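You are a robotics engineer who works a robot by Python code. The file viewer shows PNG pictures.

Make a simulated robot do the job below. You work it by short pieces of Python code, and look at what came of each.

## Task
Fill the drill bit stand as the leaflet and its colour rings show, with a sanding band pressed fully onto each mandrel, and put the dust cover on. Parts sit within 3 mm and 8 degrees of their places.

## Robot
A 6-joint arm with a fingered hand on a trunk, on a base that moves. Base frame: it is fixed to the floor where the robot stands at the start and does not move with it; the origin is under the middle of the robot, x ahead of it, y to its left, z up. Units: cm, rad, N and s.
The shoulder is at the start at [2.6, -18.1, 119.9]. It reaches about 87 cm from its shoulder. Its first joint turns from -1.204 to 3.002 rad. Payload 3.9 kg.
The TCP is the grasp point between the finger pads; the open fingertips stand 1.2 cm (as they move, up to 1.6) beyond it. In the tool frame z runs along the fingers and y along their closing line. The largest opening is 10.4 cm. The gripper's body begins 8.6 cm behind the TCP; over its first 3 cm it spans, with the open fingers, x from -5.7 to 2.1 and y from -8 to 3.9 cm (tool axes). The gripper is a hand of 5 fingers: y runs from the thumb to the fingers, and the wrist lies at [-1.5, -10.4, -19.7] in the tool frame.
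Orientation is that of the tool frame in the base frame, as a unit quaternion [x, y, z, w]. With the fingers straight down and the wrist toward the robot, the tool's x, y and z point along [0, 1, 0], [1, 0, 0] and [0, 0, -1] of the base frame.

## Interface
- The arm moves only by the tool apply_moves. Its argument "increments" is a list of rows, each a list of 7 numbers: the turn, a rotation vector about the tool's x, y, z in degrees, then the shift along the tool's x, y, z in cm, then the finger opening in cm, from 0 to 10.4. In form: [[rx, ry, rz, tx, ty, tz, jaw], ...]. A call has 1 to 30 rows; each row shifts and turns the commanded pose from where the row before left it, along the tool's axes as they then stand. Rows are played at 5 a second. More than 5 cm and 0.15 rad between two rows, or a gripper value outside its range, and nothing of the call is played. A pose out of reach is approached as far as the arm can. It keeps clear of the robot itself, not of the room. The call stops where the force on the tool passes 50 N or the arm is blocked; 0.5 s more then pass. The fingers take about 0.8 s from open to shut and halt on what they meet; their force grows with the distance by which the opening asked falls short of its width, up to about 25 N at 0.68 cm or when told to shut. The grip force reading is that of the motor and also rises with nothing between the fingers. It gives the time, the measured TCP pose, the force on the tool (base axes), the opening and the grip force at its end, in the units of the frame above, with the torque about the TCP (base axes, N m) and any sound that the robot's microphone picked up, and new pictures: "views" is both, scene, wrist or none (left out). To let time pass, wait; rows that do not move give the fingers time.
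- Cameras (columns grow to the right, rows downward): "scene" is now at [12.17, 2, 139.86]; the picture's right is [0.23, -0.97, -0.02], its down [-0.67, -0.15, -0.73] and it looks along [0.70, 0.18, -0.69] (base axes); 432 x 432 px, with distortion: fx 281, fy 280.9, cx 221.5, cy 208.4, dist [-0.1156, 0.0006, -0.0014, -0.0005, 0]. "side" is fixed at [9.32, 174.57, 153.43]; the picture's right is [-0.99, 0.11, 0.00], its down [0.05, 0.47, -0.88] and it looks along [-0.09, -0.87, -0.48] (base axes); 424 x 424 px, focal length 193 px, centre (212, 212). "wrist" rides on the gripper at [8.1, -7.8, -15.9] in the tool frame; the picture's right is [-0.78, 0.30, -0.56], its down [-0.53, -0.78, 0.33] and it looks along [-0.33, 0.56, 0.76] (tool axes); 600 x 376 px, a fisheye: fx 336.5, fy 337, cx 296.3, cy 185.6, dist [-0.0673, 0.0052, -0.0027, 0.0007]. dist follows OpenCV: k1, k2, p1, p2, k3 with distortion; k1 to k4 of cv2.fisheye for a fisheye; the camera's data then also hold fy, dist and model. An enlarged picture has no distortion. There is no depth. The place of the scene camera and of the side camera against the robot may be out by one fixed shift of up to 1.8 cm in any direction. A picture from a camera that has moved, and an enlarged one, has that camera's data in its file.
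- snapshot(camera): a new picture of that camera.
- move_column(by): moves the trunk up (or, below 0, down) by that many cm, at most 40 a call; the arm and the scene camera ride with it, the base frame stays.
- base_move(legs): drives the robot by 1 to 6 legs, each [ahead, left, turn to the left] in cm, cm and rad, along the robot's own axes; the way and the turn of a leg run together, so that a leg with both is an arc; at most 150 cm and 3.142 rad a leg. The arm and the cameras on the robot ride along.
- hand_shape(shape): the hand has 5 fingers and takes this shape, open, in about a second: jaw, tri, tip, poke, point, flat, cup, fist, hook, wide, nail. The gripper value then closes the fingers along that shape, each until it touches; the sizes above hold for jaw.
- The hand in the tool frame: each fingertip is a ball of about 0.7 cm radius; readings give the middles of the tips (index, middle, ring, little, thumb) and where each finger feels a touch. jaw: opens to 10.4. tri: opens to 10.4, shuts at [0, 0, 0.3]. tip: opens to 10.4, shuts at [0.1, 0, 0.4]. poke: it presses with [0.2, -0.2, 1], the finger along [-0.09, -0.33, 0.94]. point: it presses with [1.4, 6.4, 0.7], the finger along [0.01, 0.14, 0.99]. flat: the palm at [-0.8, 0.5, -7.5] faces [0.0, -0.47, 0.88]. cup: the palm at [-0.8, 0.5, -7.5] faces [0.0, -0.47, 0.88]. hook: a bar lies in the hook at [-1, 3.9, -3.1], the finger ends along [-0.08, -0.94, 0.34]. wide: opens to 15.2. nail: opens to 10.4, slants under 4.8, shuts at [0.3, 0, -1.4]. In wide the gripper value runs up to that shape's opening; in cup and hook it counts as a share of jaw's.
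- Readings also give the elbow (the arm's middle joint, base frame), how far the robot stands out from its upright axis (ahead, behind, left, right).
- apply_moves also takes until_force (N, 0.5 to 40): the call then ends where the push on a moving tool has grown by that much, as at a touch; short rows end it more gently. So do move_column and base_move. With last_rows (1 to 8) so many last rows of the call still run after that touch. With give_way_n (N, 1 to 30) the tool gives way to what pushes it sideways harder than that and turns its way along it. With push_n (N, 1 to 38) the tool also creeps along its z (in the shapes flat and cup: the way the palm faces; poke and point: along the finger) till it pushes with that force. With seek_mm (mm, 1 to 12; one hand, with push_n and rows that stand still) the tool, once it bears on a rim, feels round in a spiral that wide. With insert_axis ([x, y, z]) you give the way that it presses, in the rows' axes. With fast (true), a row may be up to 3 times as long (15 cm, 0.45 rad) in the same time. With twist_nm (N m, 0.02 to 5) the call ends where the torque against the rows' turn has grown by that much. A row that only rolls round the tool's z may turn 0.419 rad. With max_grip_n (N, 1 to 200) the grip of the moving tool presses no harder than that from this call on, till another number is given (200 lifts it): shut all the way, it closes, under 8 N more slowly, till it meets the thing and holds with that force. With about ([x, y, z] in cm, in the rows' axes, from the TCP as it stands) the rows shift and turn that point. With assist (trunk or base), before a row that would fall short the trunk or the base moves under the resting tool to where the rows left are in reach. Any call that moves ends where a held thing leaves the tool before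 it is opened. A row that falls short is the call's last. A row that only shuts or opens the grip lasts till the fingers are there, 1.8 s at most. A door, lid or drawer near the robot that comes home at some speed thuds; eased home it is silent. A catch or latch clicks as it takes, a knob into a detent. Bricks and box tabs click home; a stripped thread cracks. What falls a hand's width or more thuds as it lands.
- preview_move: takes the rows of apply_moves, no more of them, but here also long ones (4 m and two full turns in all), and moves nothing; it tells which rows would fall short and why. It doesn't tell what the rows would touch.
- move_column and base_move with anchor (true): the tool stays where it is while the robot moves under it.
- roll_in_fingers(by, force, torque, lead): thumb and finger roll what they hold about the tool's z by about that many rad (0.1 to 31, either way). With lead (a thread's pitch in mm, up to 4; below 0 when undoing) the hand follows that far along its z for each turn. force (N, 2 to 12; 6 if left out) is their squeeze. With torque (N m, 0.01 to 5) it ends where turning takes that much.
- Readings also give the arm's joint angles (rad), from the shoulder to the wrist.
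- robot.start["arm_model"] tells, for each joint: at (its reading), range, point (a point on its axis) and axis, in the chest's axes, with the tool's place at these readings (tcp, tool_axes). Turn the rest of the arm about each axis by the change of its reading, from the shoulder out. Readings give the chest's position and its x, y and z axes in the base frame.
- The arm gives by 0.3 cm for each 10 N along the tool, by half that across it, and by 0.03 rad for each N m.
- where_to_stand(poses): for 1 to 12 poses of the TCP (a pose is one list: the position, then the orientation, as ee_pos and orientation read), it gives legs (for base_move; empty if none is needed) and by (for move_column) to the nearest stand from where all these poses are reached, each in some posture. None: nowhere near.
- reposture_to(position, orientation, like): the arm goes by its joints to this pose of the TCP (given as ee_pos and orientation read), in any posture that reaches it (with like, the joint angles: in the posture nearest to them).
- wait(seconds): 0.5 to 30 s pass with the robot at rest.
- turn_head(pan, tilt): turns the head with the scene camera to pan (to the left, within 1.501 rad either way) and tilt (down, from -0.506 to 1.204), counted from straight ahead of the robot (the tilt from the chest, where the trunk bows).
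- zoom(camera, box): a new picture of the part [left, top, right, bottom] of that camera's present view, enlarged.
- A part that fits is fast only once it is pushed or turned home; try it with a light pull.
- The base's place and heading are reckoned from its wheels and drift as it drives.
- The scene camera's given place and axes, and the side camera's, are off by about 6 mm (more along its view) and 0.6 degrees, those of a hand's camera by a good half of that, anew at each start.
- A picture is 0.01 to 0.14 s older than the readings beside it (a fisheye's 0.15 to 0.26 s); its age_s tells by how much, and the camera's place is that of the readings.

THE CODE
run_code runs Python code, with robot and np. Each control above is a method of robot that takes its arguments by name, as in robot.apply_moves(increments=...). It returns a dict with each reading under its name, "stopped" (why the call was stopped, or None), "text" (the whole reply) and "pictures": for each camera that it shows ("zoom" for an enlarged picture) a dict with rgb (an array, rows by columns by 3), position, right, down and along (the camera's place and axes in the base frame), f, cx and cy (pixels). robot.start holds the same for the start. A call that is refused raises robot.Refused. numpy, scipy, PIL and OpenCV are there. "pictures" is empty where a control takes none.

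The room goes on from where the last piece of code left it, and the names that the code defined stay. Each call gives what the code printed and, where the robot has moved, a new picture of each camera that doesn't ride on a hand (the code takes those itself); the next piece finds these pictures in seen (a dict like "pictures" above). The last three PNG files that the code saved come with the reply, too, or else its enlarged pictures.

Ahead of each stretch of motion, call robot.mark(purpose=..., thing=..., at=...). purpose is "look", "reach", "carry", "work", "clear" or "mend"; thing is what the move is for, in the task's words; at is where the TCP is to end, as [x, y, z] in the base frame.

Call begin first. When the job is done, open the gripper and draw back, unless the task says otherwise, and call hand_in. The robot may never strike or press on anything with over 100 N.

Request:
begin()

```text
The code runs in /workdir/runs/start0.
clock: 0.0
ee_pos: [49.6, -24.06, 106.54]
orientation: [0.707, 0.707, 0.0, -0.001]
ft_force: [-0.4, -0.3, 0.7]
ft_torque: [0.03, 0.01, -0.01]
opening: 10.37
finger_force: 0.1
shape: jaw
fingertips: [[0.55, 5.81, 0.32], [-1.08, 5.85, 0.41], [-2.83, 5.89, 0.0], [-4.25, 5.7, -1.86], [0.02, -5.91, 0.2]]
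joint angles: [0.824, 0.567, 0.0, 1.962, -2.512, 2.012, -2.915]
elbow: [23.94, -35.97, 101.68]
trunk travel left (down, up): [-30.5, 15.2]
robot x, y, heading: [0.11, 0.36, -0.003]
stands out: [57.1, 30.5, 28.4, 43.4]
chest position: [-1.19, -0.44, 120.17]
chest axes: [[0.998, 0.0002, -0.0635], [0.0, 1.0, 0.0029], [0.0635, -0.0029, 0.998]]
head pan, tilt: [0.236, 0.696]
at 0 s; pictures: scene, side
```

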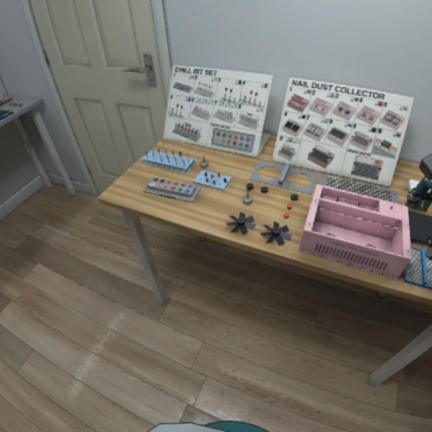

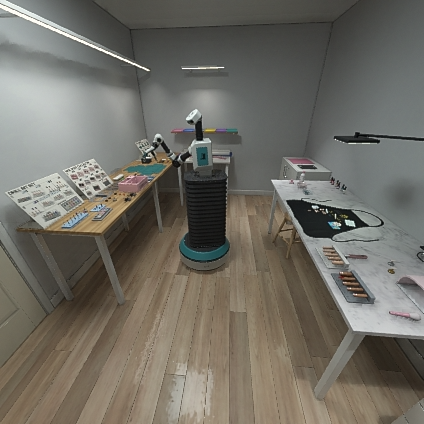

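```python
from PIL import Image
import json
print(robot.start.keys())
print(robot.start["arm_model"])
def save(p,name,scale=1):
    im=Image.fromarray(np.asarray(p['rgb']).astype(np.uint8))
    if scale!=1: im=im.resize((int(im.width*scale),int(im.height*scale)),Image.LANCZOS)
    im.save(name)
z1=robot.zoom(camera='scene',box=[160,55,280,175])
print(z1['text'])
p=z1['pictures']['zoom']; print({k:v for k,v in p.items() if k!='rgb'},p['rgb'].shape)
save(p,'a.png',2)
z2=robot.zoom(camera='scene',box=[135,130,245,220])
save(z2['pictures']['zoom'],'b.png',2)
```

```text
dict_keys(['stopped', 'text', 'clock', 'ee_pos', 'orientation', 'ft_force', 'ft_torque', 'opening', 'finger_force', 'shape', 'fingertips', 'joint angles', 'elbow', 'trunk travel left (down, up)', 'robot x, y, heading', 'stands out', 'chest position', 'chest axes', 'head pan, tilt', 'pictures', 'arm_model'])
{'at': [0.82432, 0.56793, 0.0, 1.9621, -2.51135, 2.01184, -2.91453], 'range': [[-1.15192, 2.96706], [-0.40143, 2.56563], [0.0, 0.0], [0.03491, 2.51327], [-2.86234, 2.86234], [-2.00713, 2.00713], [-3.00197, 3.00197]], 'point': [[3.81, -10.81, 0.13], [3.81, -17.78, 0.15], [9.96, -23.14, -5.51], [26.34, -35.64, -16.51], [32.61, -35.11, -8.55], [39.6, -24.82, 9.0], [43.19, -24.84, 4.82]], 'axis': [[-0.0002, -1.0, 0.0029], [-0.6779, -0.002, -0.7351], [0.0, 0.0, 0.0], [-0.3956, -0.8418, 0.3671], [0.3904, 0.2077, 0.8969], [-0.1703, 0.9737, -0.1513], [0.6516, -0.0039, -0.7586]], 'slides': [False, False, False, False, False, False, False], 'tcp': [51.29, -23.42, -10.03], 'tool_axes': [[0.0005, 1.0, -0.0047], [0.998, -0.0002, 0.0638], [0.0638, -0.0048, -0.9979]]}
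3.41 times; it has an f, cx and cy of its own
{'position': array([ 12.17,   2.  , 139.86]), 'right': array([ 0.2323, -0.9725, -0.0176]), 'down': array([-0.6714, -0.1472, -0.7263]), 'along': array([ 0.7038,  0.1805, -0.6871]), 'f': 958.9, 'cx': 221.1, 'cy': 545.9, 'age_s': 0.087} (432, 432, 3)
at 0 s; pictures: a.png, b.png
```

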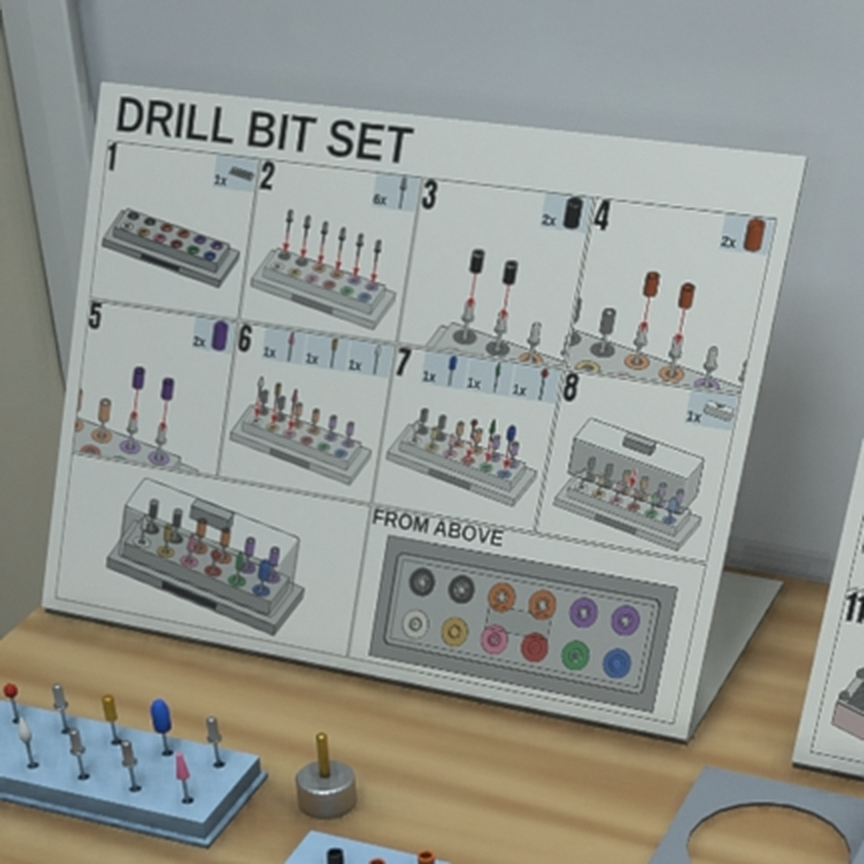

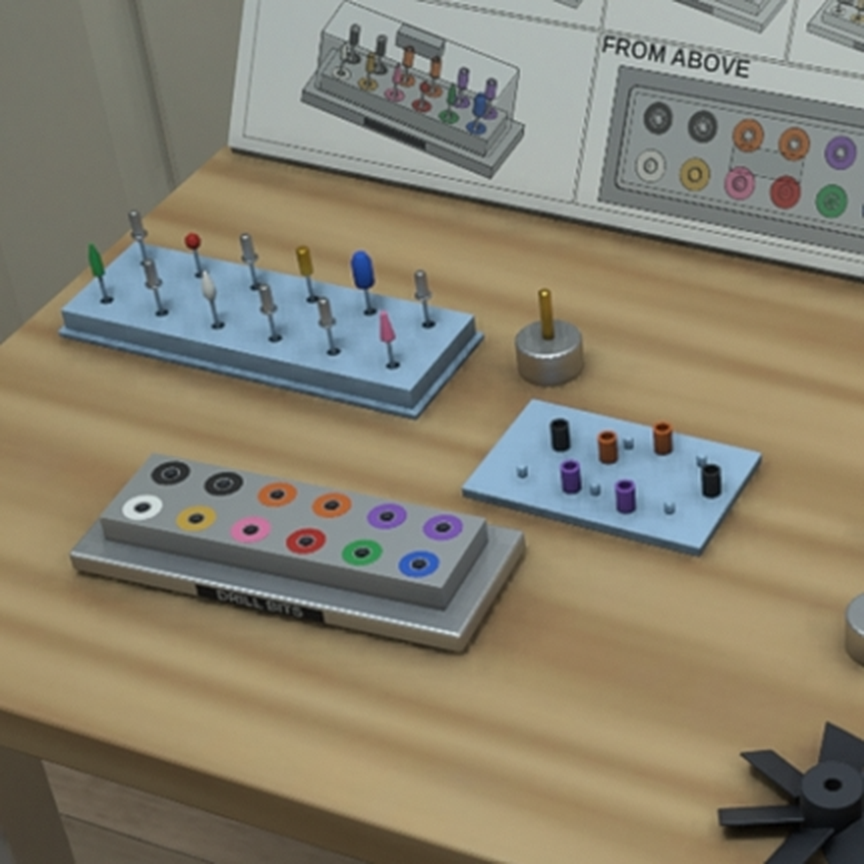

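```python
def zoom(cam,box,name=None,scale=2):
    z=robot.zoom(camera=cam,box=box)
    p=z['pictures']['zoom']
    if name: save(p,name,scale)
    return p
zoom('scene',[80,110,260,290],'a.png')
zoom('scene',[220,130,432,342],'b.png')
zoom('side',[0,150,140,290],'c.png')
```

```text
at 0 s; pictures: a.png, b.png, c.png
```

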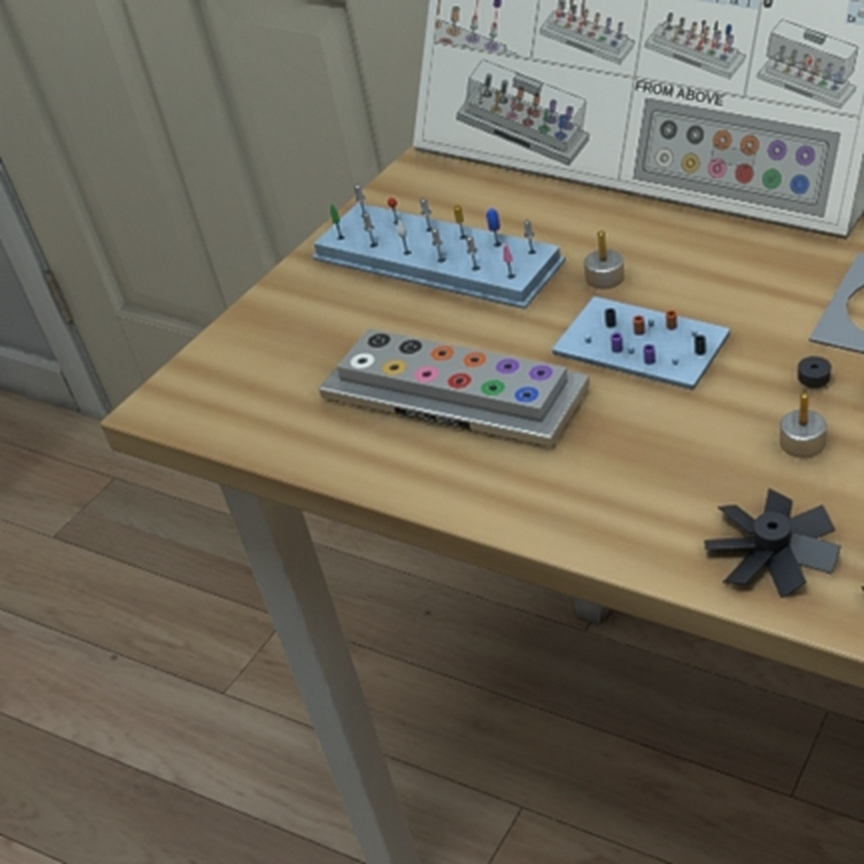

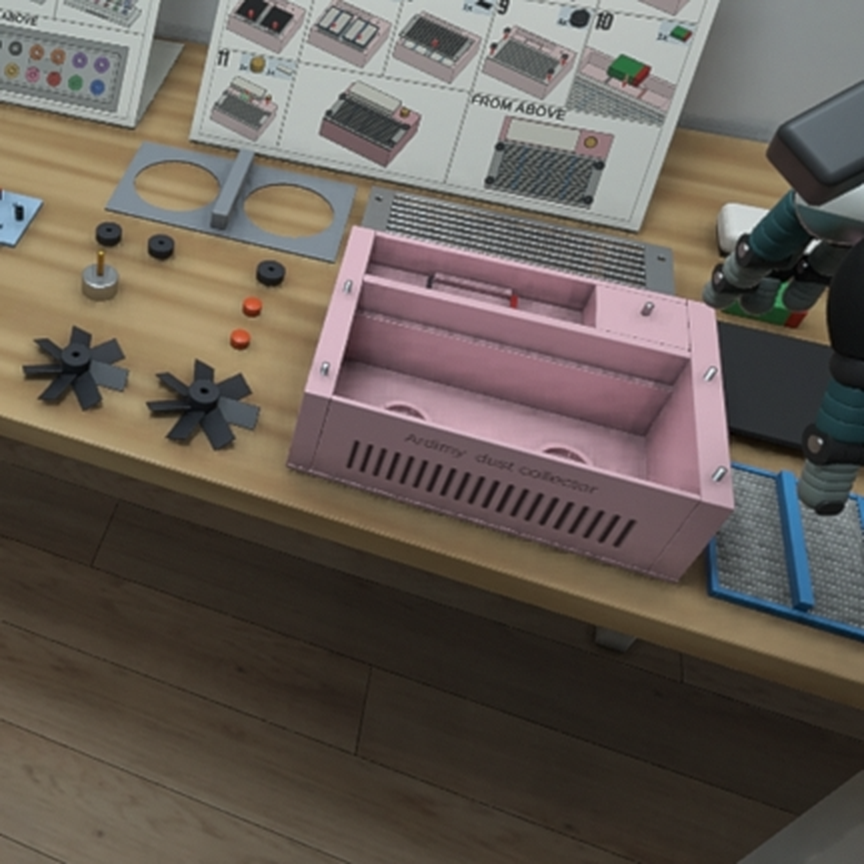

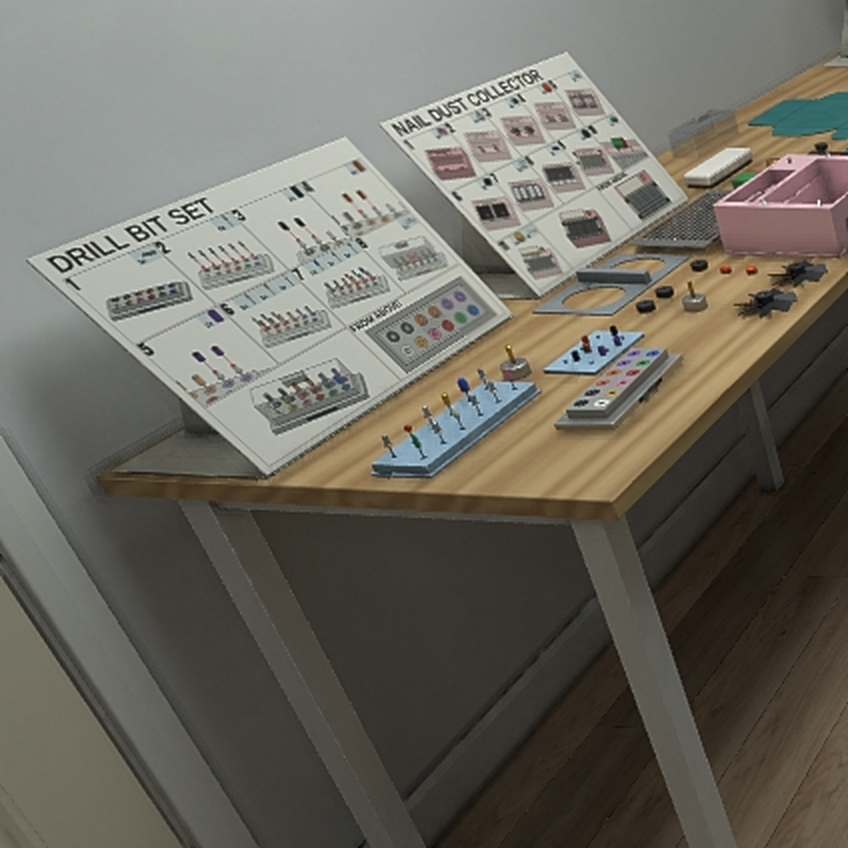

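```python
zoom('side',[100,150,170,220],'a.png')
w=robot.snapshot(camera='wrist'); p=w['pictures']['wrist']; print({k:v for k,v in p.items() if k!='rgb'}); save(p,'b.png',2)
zoom('scene',[360,110,432,182],'c.png')
```

```text
{'position': array([ 41.81, -15.93, 122.43]), 'right': array([ 0.2959, -0.7764,  0.5565]), 'down': array([-0.7768, -0.5346, -0.3328]), 'along': array([ 0.5559, -0.3337, -0.7613]), 'f': 336.5, 'cx': 296.3, 'cy': 185.6, 'fy': 337.0, 'dist': array([-0.0673,  0.0052, -0.0027,  0.0007]), 'model': 'fisheye', 'age_s': 0.181}
at 0 s; pictures: a.png, b.png, c.png
```

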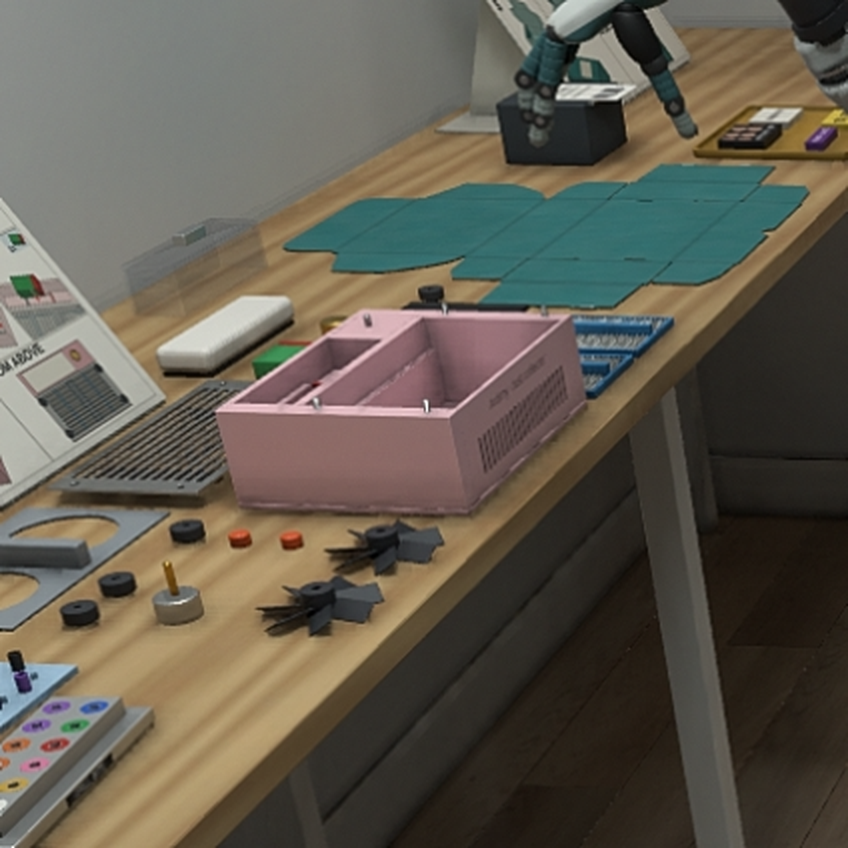

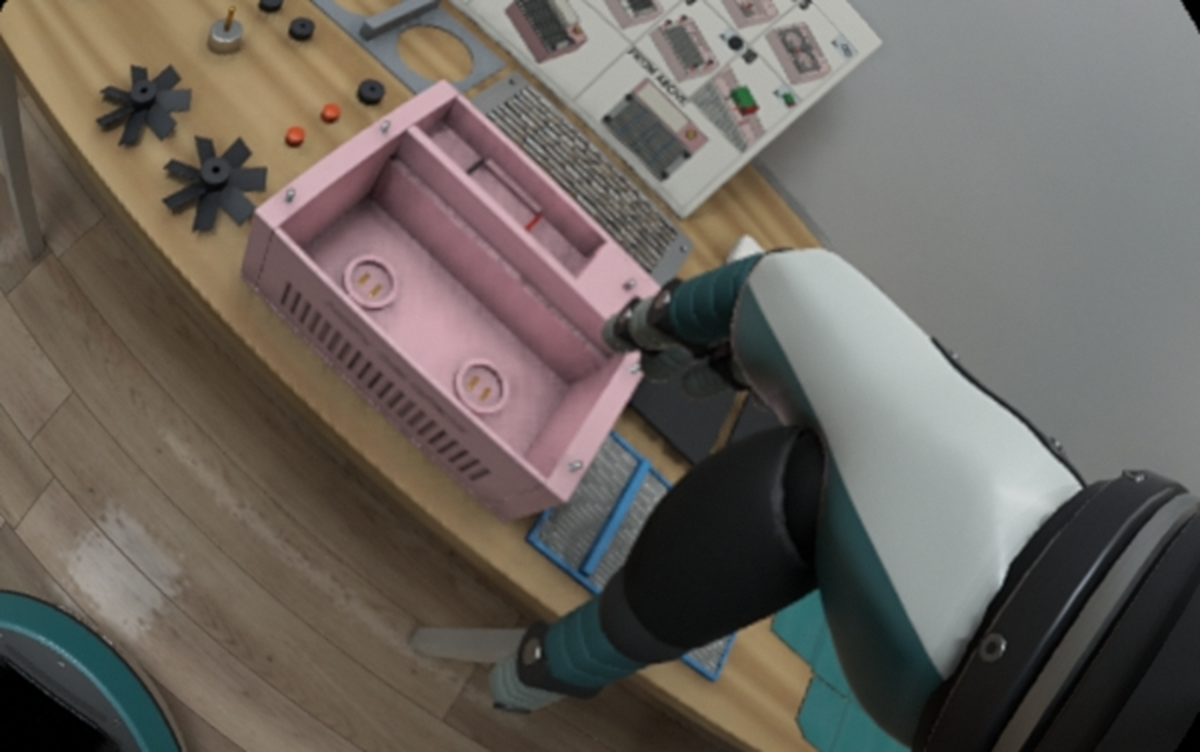

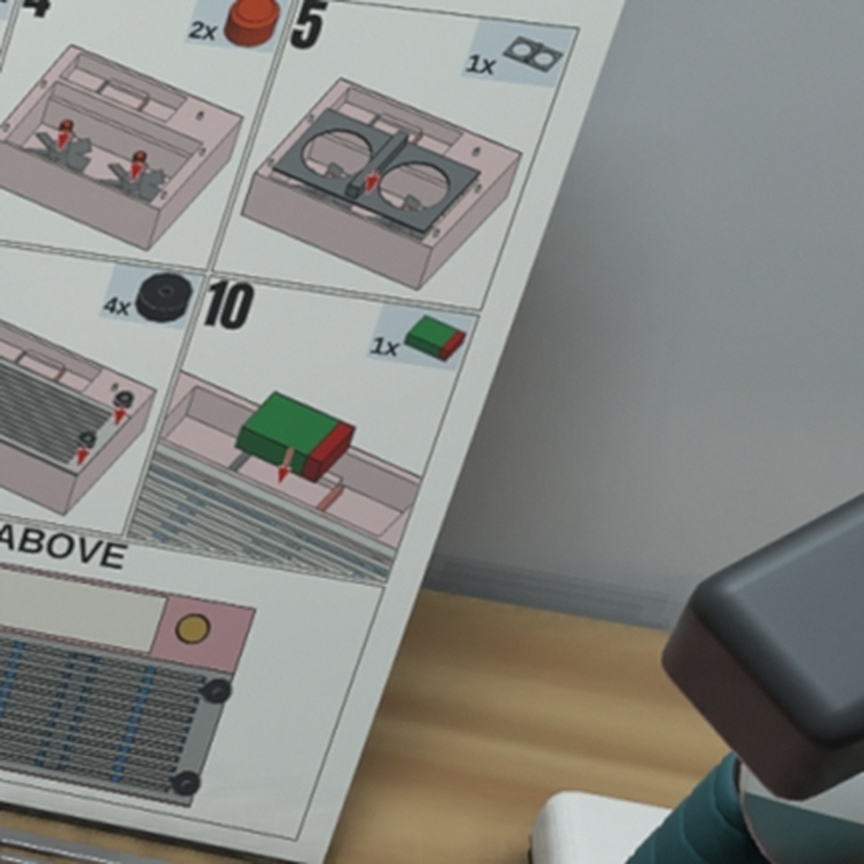

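```python
zoom('scene',[165,65,225,125],'a.png')
zoom('scene',[215,70,275,130],'b.png')
zoom('scene',[200,105,265,165],'c.png')
```

```text
at 0 s; pictures: a.png, b.png, c.png
```

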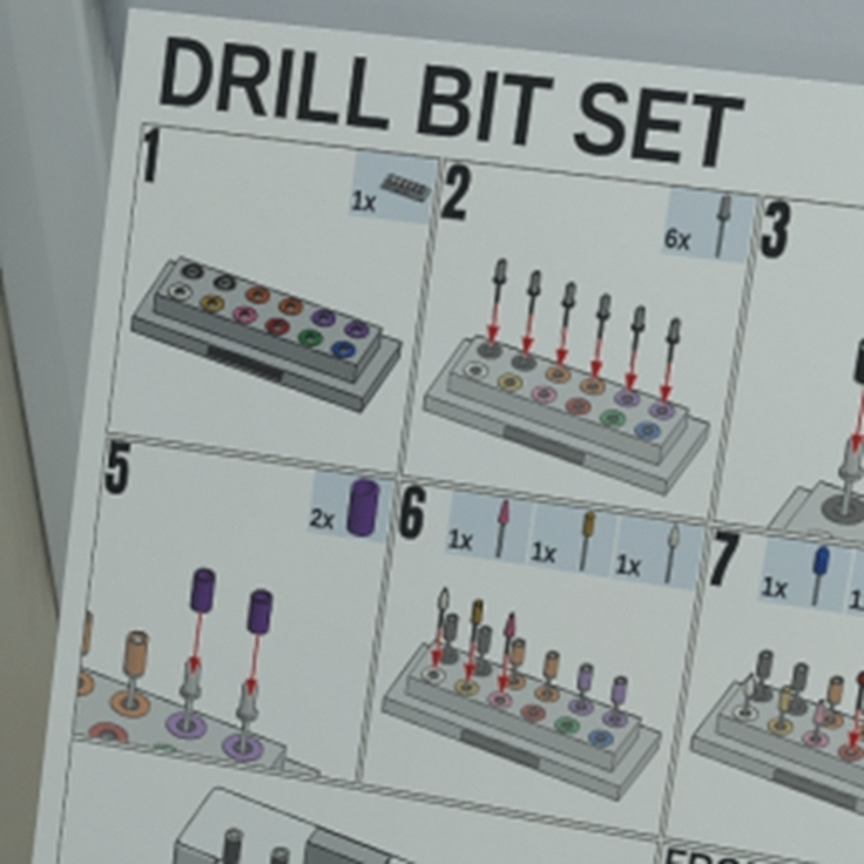

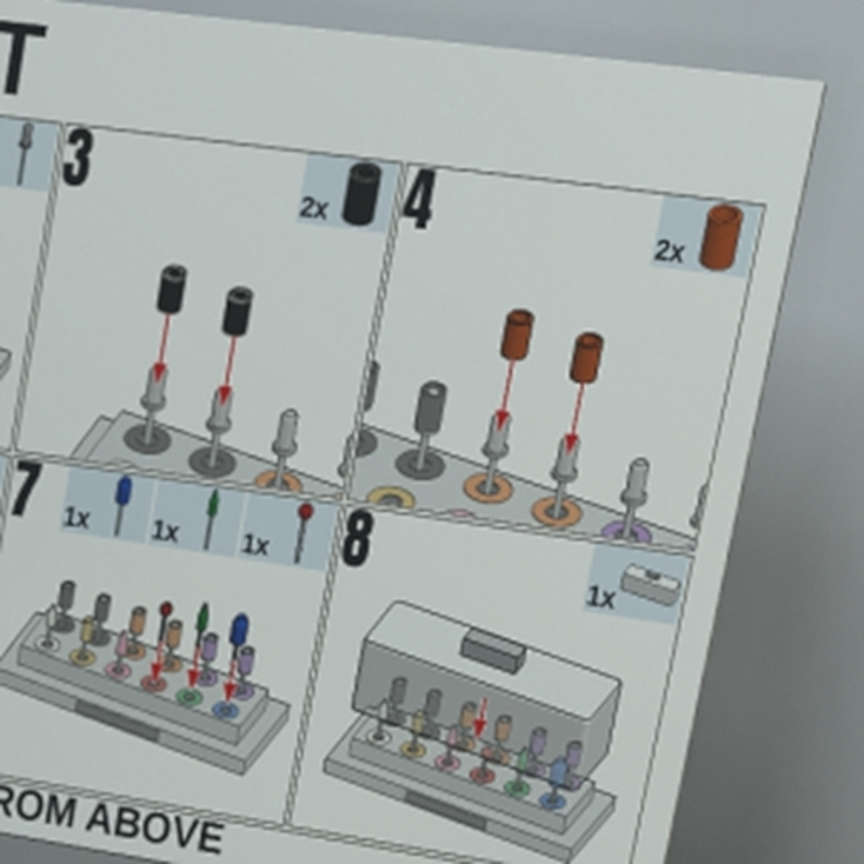

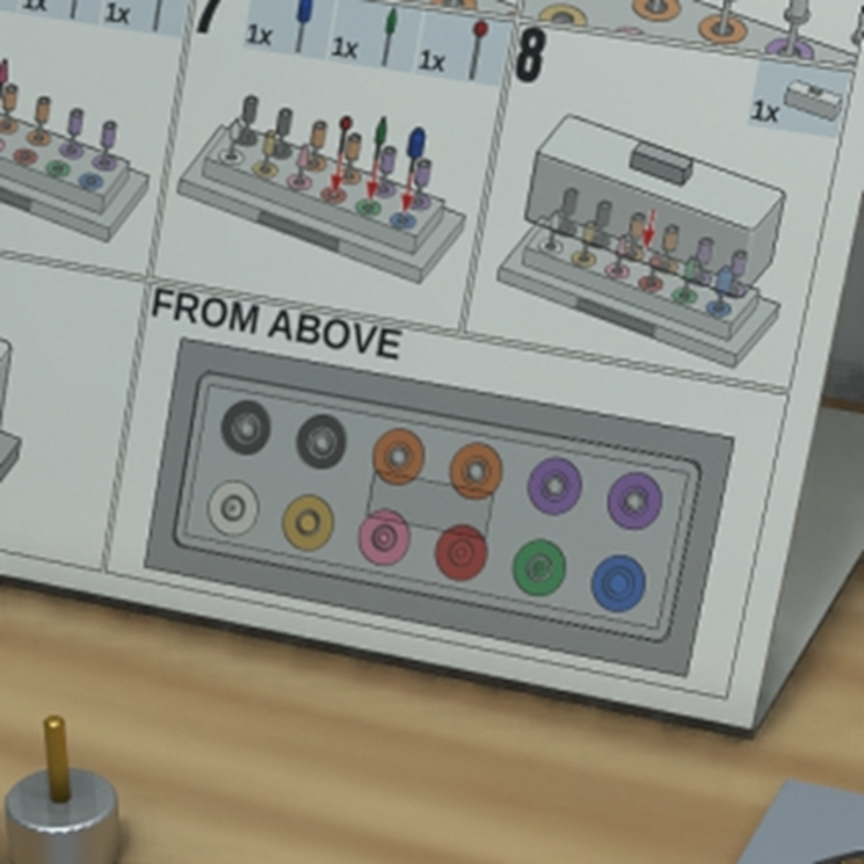

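```python
zoom('scene',[138,130,200,192],'a.png')
zoom('scene',[185,150,240,205],'b.png')
zoom('scene',[140,155,205,220],'c.png')
```

```text
at 0 s; pictures: a.png, b.png, c.png
```

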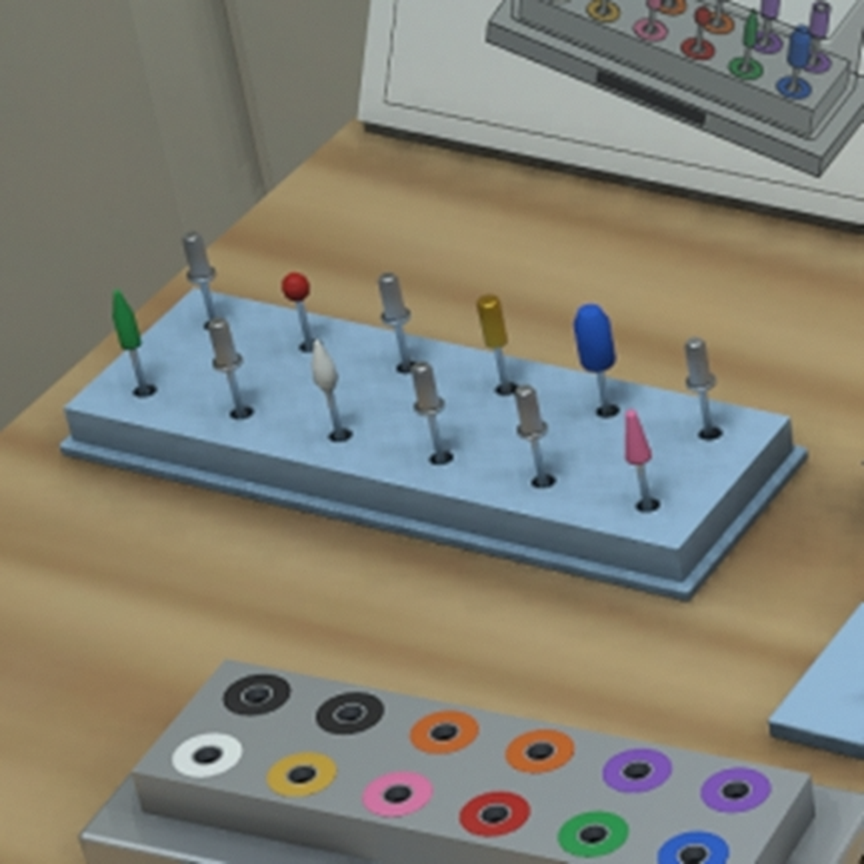

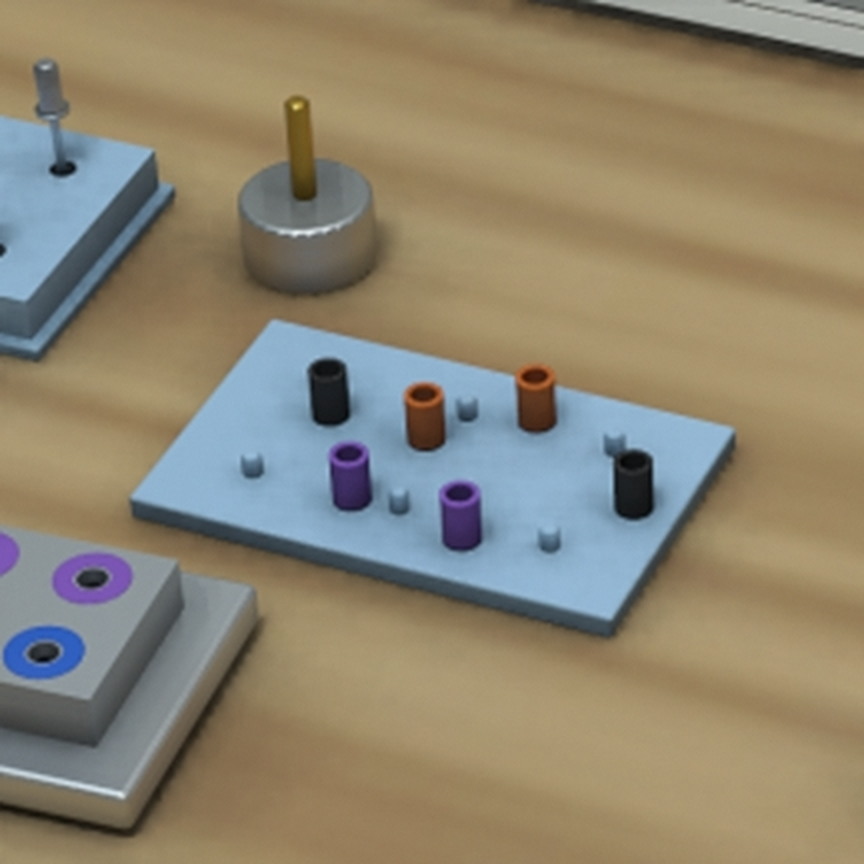

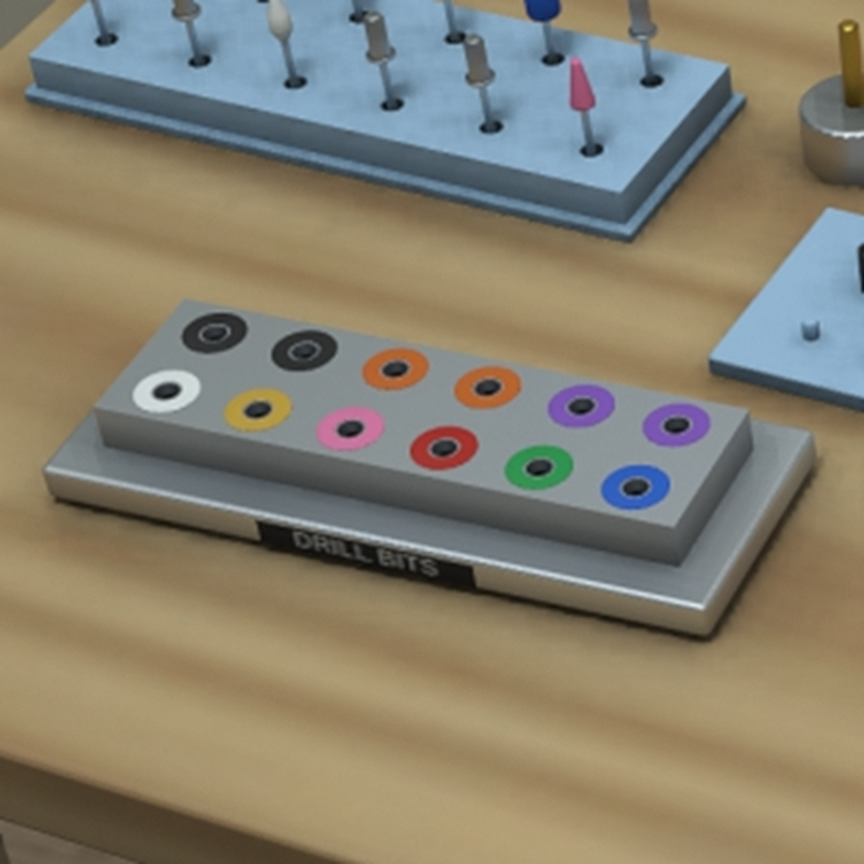

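```python
import cv2
from scipy.spatial.transform import Rotation as Rot
from scipy.optimize import least_squares
np.set_printoptions(precision=3,suppress=True,linewidth=160)
def ray(p,u,v,s=1):
    u=u/s; v=v/s
    fy=p.get('fy',p['f'])
    x=(u-p['cx'])/p['f']; y=(v-p['cy'])/fy
    if p.get('model')=='fisheye':
        q=cv2.fisheye.undistortPoints(np.array([[[x,y]]],float),np.eye(3),np.array(p['dist'],float)); x,y=q[0,0]
    elif 'dist' in p:
        q=cv2.undistortPoints(np.array([[[x,y]]],float),np.eye(3),np.array(p['dist'],float)); x,y=q[0,0]
    d=x*np.array(p['right'])+y*np.array(p['down'])+np.array(p['along'])
    return np.array(p['position'],float),d/np.linalg.norm(d)
def proj(p,X,s=1):
    X=np.atleast_2d(X)-np.array(p['position'])
    c=np.stack([X@p['right'],X@p['down'],X@p['along']],1)
    x=c[:,0]/c[:,2]; y=c[:,1]/c[:,2]
    if p.get('model')=='fisheye':
        r=np.hypot(x,y); th=np.arctan(r); k=p['dist']
        td=th*(1+k[0]*th**2+k[1]*th**4+k[2]*th**6+k[3]*th**8); x=x*td/r; y=y*td/r
    elif 'dist' in p:
        k=p['dist']; r2=x*x+y*y; g=1+k[0]*r2+k[1]*r2**2+k[4]*r2**3
        x,y=x*g+2*k[2]*x*y+k[3]*(r2+2*x*x), y*g+k[2]*(r2+2*y*y)+2*k[3]*x*y
    return np.stack([p['f']*x+p['cx'],p.get('fy',p['f'])*y+p['cy']],1)*s
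def onz(p,u,v,z,s=1):
    o,d=ray(p,u,v,s); return o+d*(z-o[2])/d[2]
def tri(rays):
    A=np.zeros((3,3)); b=np.zeros(3)
    for o,d in rays:
        M=np.eye(3)-np.outer(d,d); A+=M; b+=M@o
    X=np.linalg.solve(A,b)
    return X,[float(np.linalg.norm(np.cross(X-o,d))) for o,d in rays]
S0_tray=zoom('scene',[138,130,200,192])
S0_band=zoom('scene',[185,150,240,205])
S0_stand=zoom('scene',[140,155,205,220])
S0_wide=zoom('scene',[80,110,260,290])
D0=zoom('side',[55,190,120,255],'a.png')
D0c=zoom('side',[105,155,135,185],'b.png')
D0w=zoom('side',[0,150,140,290])
print({k:v for k,v in D0.items() if k!='rgb'})
print(tri([ray(S0_wide,103,423,2),ray(D0w,612,501,2)]))
```

```text
{'position': array([  9.32, 174.57, 153.43]), 'right': array([-0.994,  0.108,  0.   ]), 'down': array([ 0.051,  0.474, -0.879]), 'along': array([-0.095, -0.874, -0.477]), 'f': 1258.4, 'cx': 1024.1, 'cy': 143.5, 'age_s': 0.097}
(array([71.199, 60.395, 79.215]), [0.6255150875256644, 0.6255150875256763])
at 0 s; pictures: a.png, b.png
```

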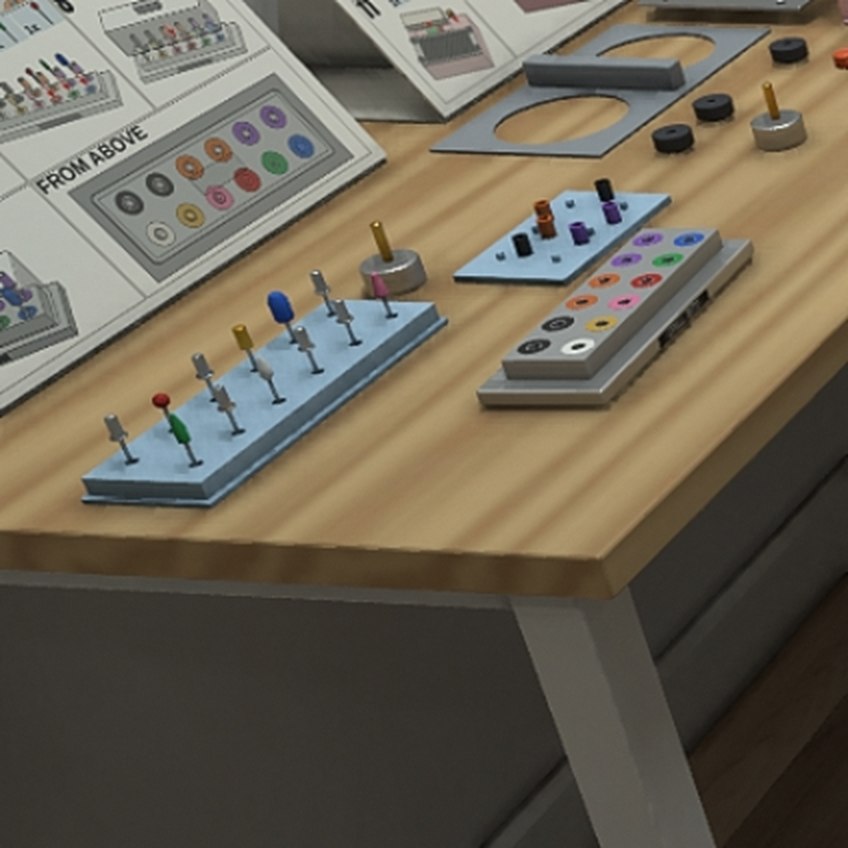

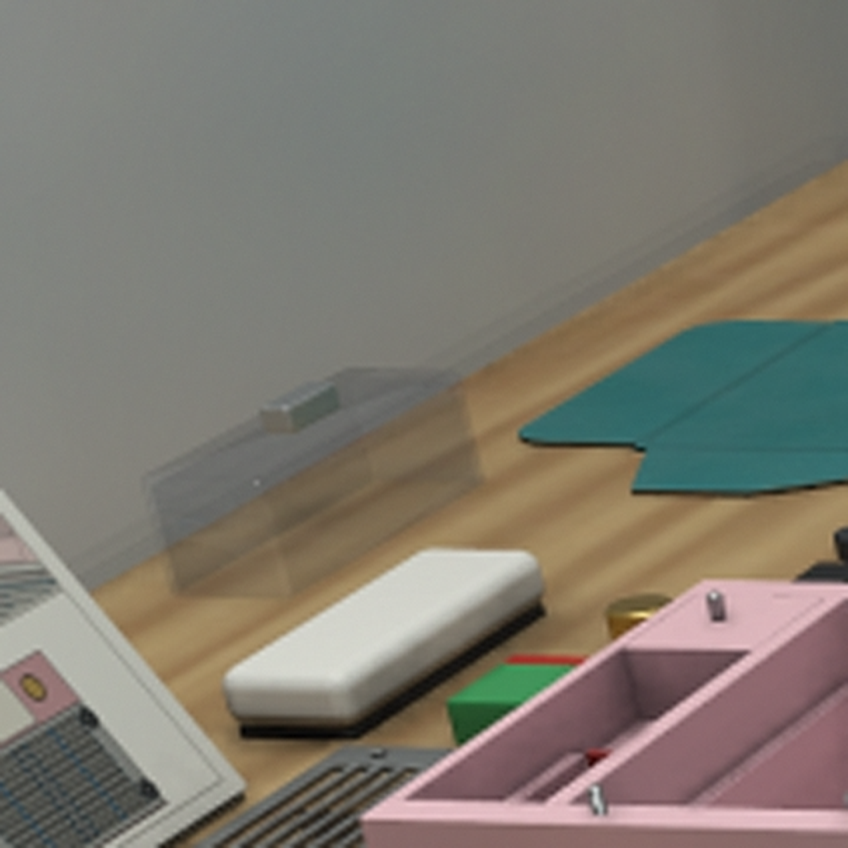

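```python
pairs={'white':(S0_stand,(166,391),(577,346)),'blk1':(S0_stand,(214,333),(534,346)),'blue':(S0_stand,(636,487),(689,240)),'pur2':(S0_stand,(676,425),(648,240)),
 'tray_green':(S0_tray,(145,391),(195,463)),'tray_pink':(S0_tray,(647,505),(391,316)),'tray_b5':(S0_tray,(709,433),(331,313)),
 'green_tip':(S0_tray,(118,292),(171,412)),'redball':(S0_tray,(296,287),(161,400)),
 'bandtray_FL':(S0_band,(132,498),(565,277)),'bandtray_FR':(S0_band,(611,620),(671,196)),'bandtray_BL':(S0_band,(273,320),(455,275)),
 'tabcorner':(S0_wide,(103,423),(600,559))}
for k,(p,a,b) in pairs.items():
    print(k,tri([ray(p,*a,2),ray(D0,*b,2)]))
for nm,uv in dict(a=(178,596),b=(292,597),c=(484,482)).items():
    print(nm,onz(D0c,*uv,78.5,2))
for uv in [(103,423),(864,660),(415,150)]: print(onz(S0_wide,*uv,78.5,2))
```

```text
white (array([78.485, 42.736, 82.119]), [0.4975151867268363, 0.49751518672681405])
blk1 (array([80.933, 42.474, 82.137]), [0.46599649297176277, 0.4659964929717385])
blue (array([77.085, 29.692, 82.186]), [0.3335770620484297, 0.33357706204846976])
pur2 (array([79.566, 29.467, 82.207]), [0.3283715667160698, 0.32837156671605994])
tray_green (array([94.563, 51.882, 81.154]), [0.4894913135410371, 0.4894913135410525])
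tray_pink (array([91.824, 36.059, 81.253]), [0.3382044847719277, 0.33820448477191084])
tray_b5 (array([95.382, 35.476, 81.324]), [0.3572148916913397, 0.35721489169133885])
green_tip (array([94.598, 52.012, 84.361]), [0.5235600983652619, 0.5235600983652658])
redball (array([97.547, 48.23 , 83.099]), [0.4196023623649937, 0.4196023623650417])
bandtray_FL (array([84.564, 30.339, 80.396]), [0.31707396148774003, 0.317073961487763])
bandtray_FR (array([82.528, 19.024, 80.328]), [0.16236558596426545, 0.16236558596425832])
bandtray_BL (array([91.533, 29.149, 80.367]), [0.22125867421188097, 0.2212586742118669])
tabcorner (array([71.231, 60.444, 79.149]), [0.6025534337546273, 0.6025534337546381])
a [108.402 -68.606  78.5  ]
b [103.392 -67.924  78.5  ]
c [100.138 -84.717  78.5  ]
[71.019 60.697 78.5  ]
[61.425  3.681 78.5  ]
[112.831  53.219  78.5  ]
at 0 s; pictures: none, as the robot has not moved
```

```python
Dr=zoom('side',[120,100,300,280],'a.png')
AM=robot.start['arm_model']
at=np.array(AM['at']); rng=np.array(AM['range']); PT=np.array(AM['point']); AX=np.array(AM['axis'])
def fk(q):
    R=np.eye(3); t=np.zeros(3); pts=[]
    for i in range(7):
        pts.append(R@PT[i]+t)
        if np.linalg.norm(AX[i])<0.5: continue
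        Ri=Rot.from_rotvec(AX[i]/np.linalg.norm(AX[i])*(q[i]-at[i])).as_matrix()
        ti=PT[i]-Ri@PT[i]
        t=R@ti+t; R=R@Ri
    return R@np.array(AM['tcp'])+t, R@np.array(AM['tool_axes']).T, pts
def Rdown(yaw):
    return Rot.from_euler('z',yaw,degrees=True).as_matrix()@np.array([[0,1,0],[1,0,0],[0,0,-1.]])
chestR0=np.array(robot.start['chest axes']).T; chestP0=np.array(robot.start['chest position'])
def ik(P,R,q0=None,dz=0):
    # P,R in robot frame (robot at origin)
    Pc=chestR0.T@(P-chestP0-np.array([0,0,dz])); Rc=chestR0.T@R
    idx=[0,1,3,4,5,6]
    q0=at.copy() if q0 is None else q0.copy()
    def f(x):
        q=np.zeros(7); q[idx]=x; p,r,_=fk(q)
        U,_,V=np.linalg.svd(r); r=U@V
        return np.r_[p-Pc,20*Rot.from_matrix(r@Rc.T).as_rotvec()]
    s=least_squares(f,np.clip(q0[idx],rng[idx,0]+1e-3,rng[idx,1]-1e-3),bounds=(rng[idx,0],rng[idx,1]))
    q=np.zeros(7); q[idx]=s.x
    return q,np.linalg.norm(s.fun),chestR0@fk(q)[2][3]+chestP0+np.array([0,0,dz])
for dz in [0,-8]:
  for yaw in [0,45,80]:
    for P in [(42,-5,84),(42,-20,84),(60,-5,84),(60,-20,84),(60,5,84)]:
        q,e,el=ik(np.array(P,float),Rdown(yaw),dz=dz)
        print(dz,yaw,P,q,round(e,2),el)
```

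```text
0 0 (42, -5, 84) [ 0.092  0.089  0.     2.172 -2.862  1.552 -3.002] 5.21 [  6.61  -21.162  87.168]
0 0 (42, -20, 84) [ 0.093  0.516  0.     2.163 -2.725  1.489 -2.861] 0.0 [  6.516 -34.563  91.357]
0 0 (60, -5, 84) [ 0.558  0.045  0.     1.488 -2.862  1.344 -3.002] 6.34 [ 20.988 -19.705  92.373]
0 0 (60, -20, 84) [ 0.524  0.28   0.     1.561 -2.862  1.347 -3.002] 3.03 [ 19.463 -27.378  92.884]
0 0 (60, 5, 84) [ 0.63  -0.109  0.     1.305 -2.862  1.282 -3.002] 9.25 [ 22.844 -14.634  93.903]
0 45 (42, -5, 84) [ 0.098  0.383  0.     2.236 -2.435  1.506 -3.002] 13.11 [  6.703 -30.586  89.454]
0 45 (42, -20, 84) [-0.237  1.161  0.     2.234 -2.269  0.752 -3.002] 9.1 [  1.599 -48.578 106.555]
0 45 (60, -5, 84) [ 0.579  0.009  0.     1.527 -2.862  1.449 -3.002] 16.92 [ 21.583 -18.513  92.739]
0 45 (60, -20, 84) [ 0.368  0.432  0.     1.775 -2.592  1.268 -3.002] 17.0 [ 14.525 -32.091  92.275]
0 45 (60, 5, 84) [ 0.714 -0.147  0.     1.261 -2.862  1.429 -3.002] 16.92 [ 24.856 -13.382  95.81 ]
0 80 (42, -5, 84) [-0.93   2.566  0.     1.968 -1.8   -0.667 -3.002] 13.66 [ 27.497 -36.238 132.701]
0 80 (42, -20, 84) [-0.945  2.566  0.     1.778 -2.185 -0.604 -2.729] 5.09 [ 27.68  -36.238 132.334]
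0 80 (60, -5, 84) [ 0.559  0.111  0.     1.639 -2.565  1.576 -3.002] 27.8 [ 20.919 -21.888  92.532]
0 80 (60, -20, 84) [-1.072  2.566  0.     1.405 -1.987 -0.838 -2.768] 14.21 [ 29.034 -36.238 129.07 ]
0 80 (60, 5, 84) [ 0.789 -0.189  0.     1.196 -2.862  1.537 -3.002] 27.34 [ 26.465 -12.015  97.729]
-8 0 (42, -5, 84) [ 0.275  0.073  0.     2.282 -2.862  1.837 -3.002] 4.73 [ 12.528 -20.625  80.399]
-8 0 (42, -20, 84) [ 0.284  0.588  0.     2.253 -2.604  1.73  -2.779] 0.0 [ 11.593 -36.593  85.832]
-8 0 (60, -5, 84) [ 0.671  0.046  0.     1.586 -2.862  1.548 -3.002] 5.81 [ 23.988 -19.752  86.623]
-8 0 (60, -20, 84) [ 0.647  0.29   0.     1.649 -2.862  1.558 -3.002] 2.49 [ 22.626 -27.678  87.236]
-8 0 (60, 5, 84) [ 0.73  -0.112  0.     1.416 -2.862  1.483 -3.002] 8.94 [ 25.338 -14.512  88.059]
-8 45 (42, -5, 84) [ 0.307  0.364  0.     2.269 -2.332  1.721 -3.002] 10.43 [ 13.02  -30.022  82.755]
-8 45 (42, -20, 84) [-0.668  2.566  0.     2.    -1.769 -0.226 -2.578] 1.36 [ 23.362 -36.238 130.715]
-8 45 (60, -5, 84) [ 0.668  0.073  0.     1.641 -2.699  1.621 -3.002] 15.59 [ 23.888 -20.643  86.608]
-8 45 (60, -20, 84) [ 0.491  0.502  0.     1.829 -2.448  1.414 -3.002] 15.64 [ 17.399 -34.144  86.882]
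-8 45 (60, 5, 84) [ 0.814 -0.163  0.     1.355 -2.862  1.606 -3.002] 15.51 [ 27.106 -12.866  90.207]
-8 80 (42, -5, 84) [ 0.407  0.424  0.     2.294 -2.067  1.822 -3.002] 19.37 [ 15.63  -31.835  84.647]
-8 80 (42, -20, 84) [-0.697  2.566  0.     1.876 -2.452 -0.609 -2.379] 4.39 [ 23.886 -36.238 130.116]
-8 80 (60, -5, 84) [ 0.667  0.156  0.     1.707 -2.411  1.713 -3.002] 25.77 [ 23.684 -23.384  86.849]
-8 80 (60, -20, 84) [-0.898  2.566  0.     1.45  -2.148 -0.845 -2.559] 13.16 [ 27.075 -36.238 125.495]
-8 80 (60, 5, 84) [ 0.82  -0.131  0.     1.406 -2.668  1.73  -3.002] 25.71 [ 27.342 -13.89   90.246]
at 0 s; pictures: a.png
```

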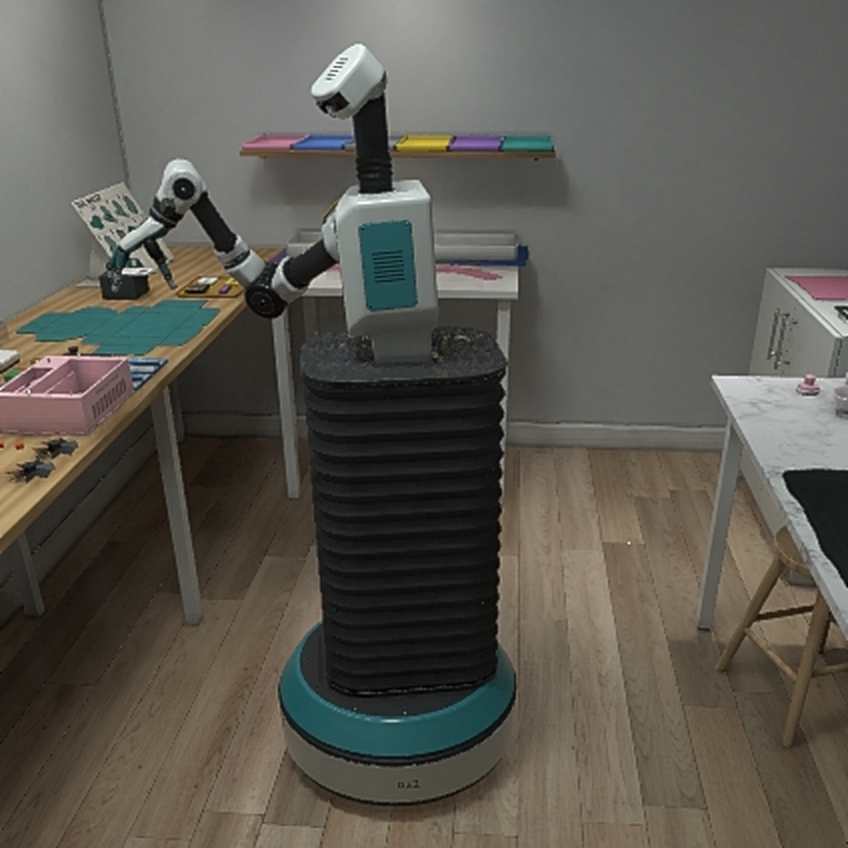

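```python
qB=np.array([0.5,0.5,0,1.7,0.5,-1.4,0.2])
for dz in [0,-8]:
  for yaw in [0,45,80]:
    for P in [(42,-5,84),(42,-20,84),(42,-30,84),(60,-5,84),(60,-20,84),(60,5,84)]:
        q,e,el=ik(np.array(P,float),Rdown(yaw),q0=qB,dz=dz)
        print(dz,yaw,P,q,round(e,2),el)
```

```text
0 0 (42, -5, 84) [ 0.163 -0.401  0.     2.099 -0.115 -1.624 -0.162] 6.86 [ 8.675 -5.296 90.017]
0 0 (42, -20, 84) [ 0.094 -0.169  0.     2.222 -0.138 -1.601 -0.102] 0.0 [  6.659 -12.672  87.512]
0 0 (42, -30, 84) [-0.01   0.448  0.     2.229  0.334 -1.466  0.27 ] 0.0 [  3.451 -32.553  90.058]
0 0 (60, -5, 84) [ 0.603 -0.401  0.     1.381 -0.376 -1.308  0.071] 1.24 [20.864 -5.296 95.441]
0 0 (60, -20, 84) [ 0.567 -0.078  0.     1.538 -0.079 -1.397  0.003] 0.0 [ 21.193 -15.635  92.592]
0 0 (60, 5, 84) [ 0.77  -0.401  0.     1.096 -0.189 -1.287  0.142] 6.87 [24.715 -5.296 98.835]
0 45 (42, -5, 84) [ 0.213 -0.401  0.     2.098  0.119 -1.81  -0.768] 1.63 [10.15  -5.296 90.353]
0 45 (42, -20, 84) [ 0.143  0.273  0.     2.196  0.691 -1.68  -0.445] 0.0 [  8.184 -27.135  88.502]
0 45 (42, -30, 84) [ 0.034  0.814  0.     2.097  1.114 -1.296 -0.384] 0.0 [  4.983 -42.274  97.223]
0 45 (60, -5, 84) [ 0.684 -0.251  0.     1.384  0.191 -1.507 -0.653] 0.0 [23.73  -9.999 95.715]
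0 45 (60, -20, 84) [ 0.684  0.114  0.     1.418  0.553 -1.56  -0.698] 0.0 [ 24.208 -22.004  95.048]
0 45 (60, 5, 84) [ 0.752 -0.401  0.     1.192  0.1   -1.395 -0.605] 1.55 [24.312 -5.296 98.422]
0 80 (42, -5, 84) [ 0.315 -0.307  0.     1.983  0.384 -2.007 -1.125] 1.29 [13.401 -8.227 90.224]
0 80 (42, -20, 84) [ 0.304  0.349  0.     2.008  1.065 -1.89  -0.906] 0.0 [ 12.973 -29.535  90.547]
0 80 (42, -30, 84) [ 0.279  0.706  0.     1.864  1.372 -1.703 -1.014] 0.0 [ 10.961 -39.695  96.079]
0 80 (60, -5, 84) [ 0.884 -0.152  0.     1.082  0.519 -1.695 -1.172] 0.0 [ 28.613 -13.219  99.936]
0 80 (60, -20, 84) [ 0.915  0.144  0.     1.03   0.756 -1.765 -1.303] 0.0 [ 29.254 -22.982 100.734]
0 80 (60, 5, 84) [ 0.933 -0.334  0.     0.936  0.374 -1.56  -1.118] 0.0 [ 28.466  -7.392 102.164]
-8 0 (42, -5, 84) [ 0.355 -0.401  0.     2.195 -0.13  -1.925 -0.124] 7.61 [14.298 -5.296 83.727]
-8 0 (42, -20, 84) [ 0.289 -0.197  0.     2.325 -0.19  -1.894 -0.142] 0.0 [ 12.835 -11.751  81.073]
-8 0 (42, -30, 84) [ 0.117  0.596  0.     2.365  0.487 -1.67   0.414] 0.0 [  7.1   -36.795  84.84 ]
-8 0 (60, -5, 84) [ 0.728 -0.401  0.     1.47  -0.338 -1.531  0.045] 2.04 [23.802 -5.296 89.923]
-8 0 (60, -20, 84) [ 0.681 -0.085  0.     1.635 -0.085 -1.609 -0.005] 0.0 [ 24.202 -15.412  86.914]
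-8 0 (60, 5, 84) [ 0.885 -0.401  0.     1.19  -0.145 -1.513  0.148] 7.67 [27.002 -5.296 93.512]
-8 45 (42, -5, 84) [ 0.351 -0.401  0.     2.206  0.149 -2.007 -0.67 ] 2.59 [14.175 -5.296 83.676]
-8 45 (42, -20, 84) [ 0.287  0.356  0.     2.316  0.822 -1.856 -0.252] 0.0 [ 12.467 -29.751  82.457]
-8 45 (42, -30, 84) [ 0.102  1.053  0.     2.205  1.294 -1.269 -0.208] 0.0 [  6.259 -46.971  95.769]
-8 45 (60, -5, 84) [ 0.784 -0.271  0.     1.484  0.177 -1.695 -0.589] 0.0 [25.943 -9.383 90.066]
-8 45 (60, -20, 84) [ 0.78   0.125  0.     1.525  0.57  -1.739 -0.6  ] 0.0 [ 26.485 -22.337  89.271]
-8 45 (60, 5, 84) [ 0.857 -0.401  0.     1.283  0.134 -1.591 -0.542] 2.32 [26.468 -5.296 92.829]
-8 80 (42, -5, 84) [ 0.368 -0.08   0.     2.155  0.839 -2.007 -0.796] 4.76 [ 15.417 -15.576  81.473]
-8 80 (42, -20, 84) [ 0.428  0.437  0.     2.117  1.244 -1.981 -0.687] 0.0 [ 16.15  -32.234  85.105]
-8 80 (42, -30, 84) [ 0.379  0.833  0.     1.962  1.541 -1.746 -0.846] 0.0 [ 12.408 -42.708  91.809]
-8 80 (60, -5, 84) [ 0.957 -0.16   0.     1.214  0.54  -1.863 -1.055] 0.0 [ 29.975 -12.944  93.911]
-8 80 (60, -20, 84) [ 0.98   0.157  0.     1.174  0.802 -1.923 -1.161] 0.0 [ 30.394 -23.412  94.536]
-8 80 (60, 5, 84) [ 0.997 -0.354  0.     1.079  0.376 -1.738 -1.016] 0.0 [29.367 -6.746 95.988]
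at 0 s; pictures: none, as the robot has not moved
```

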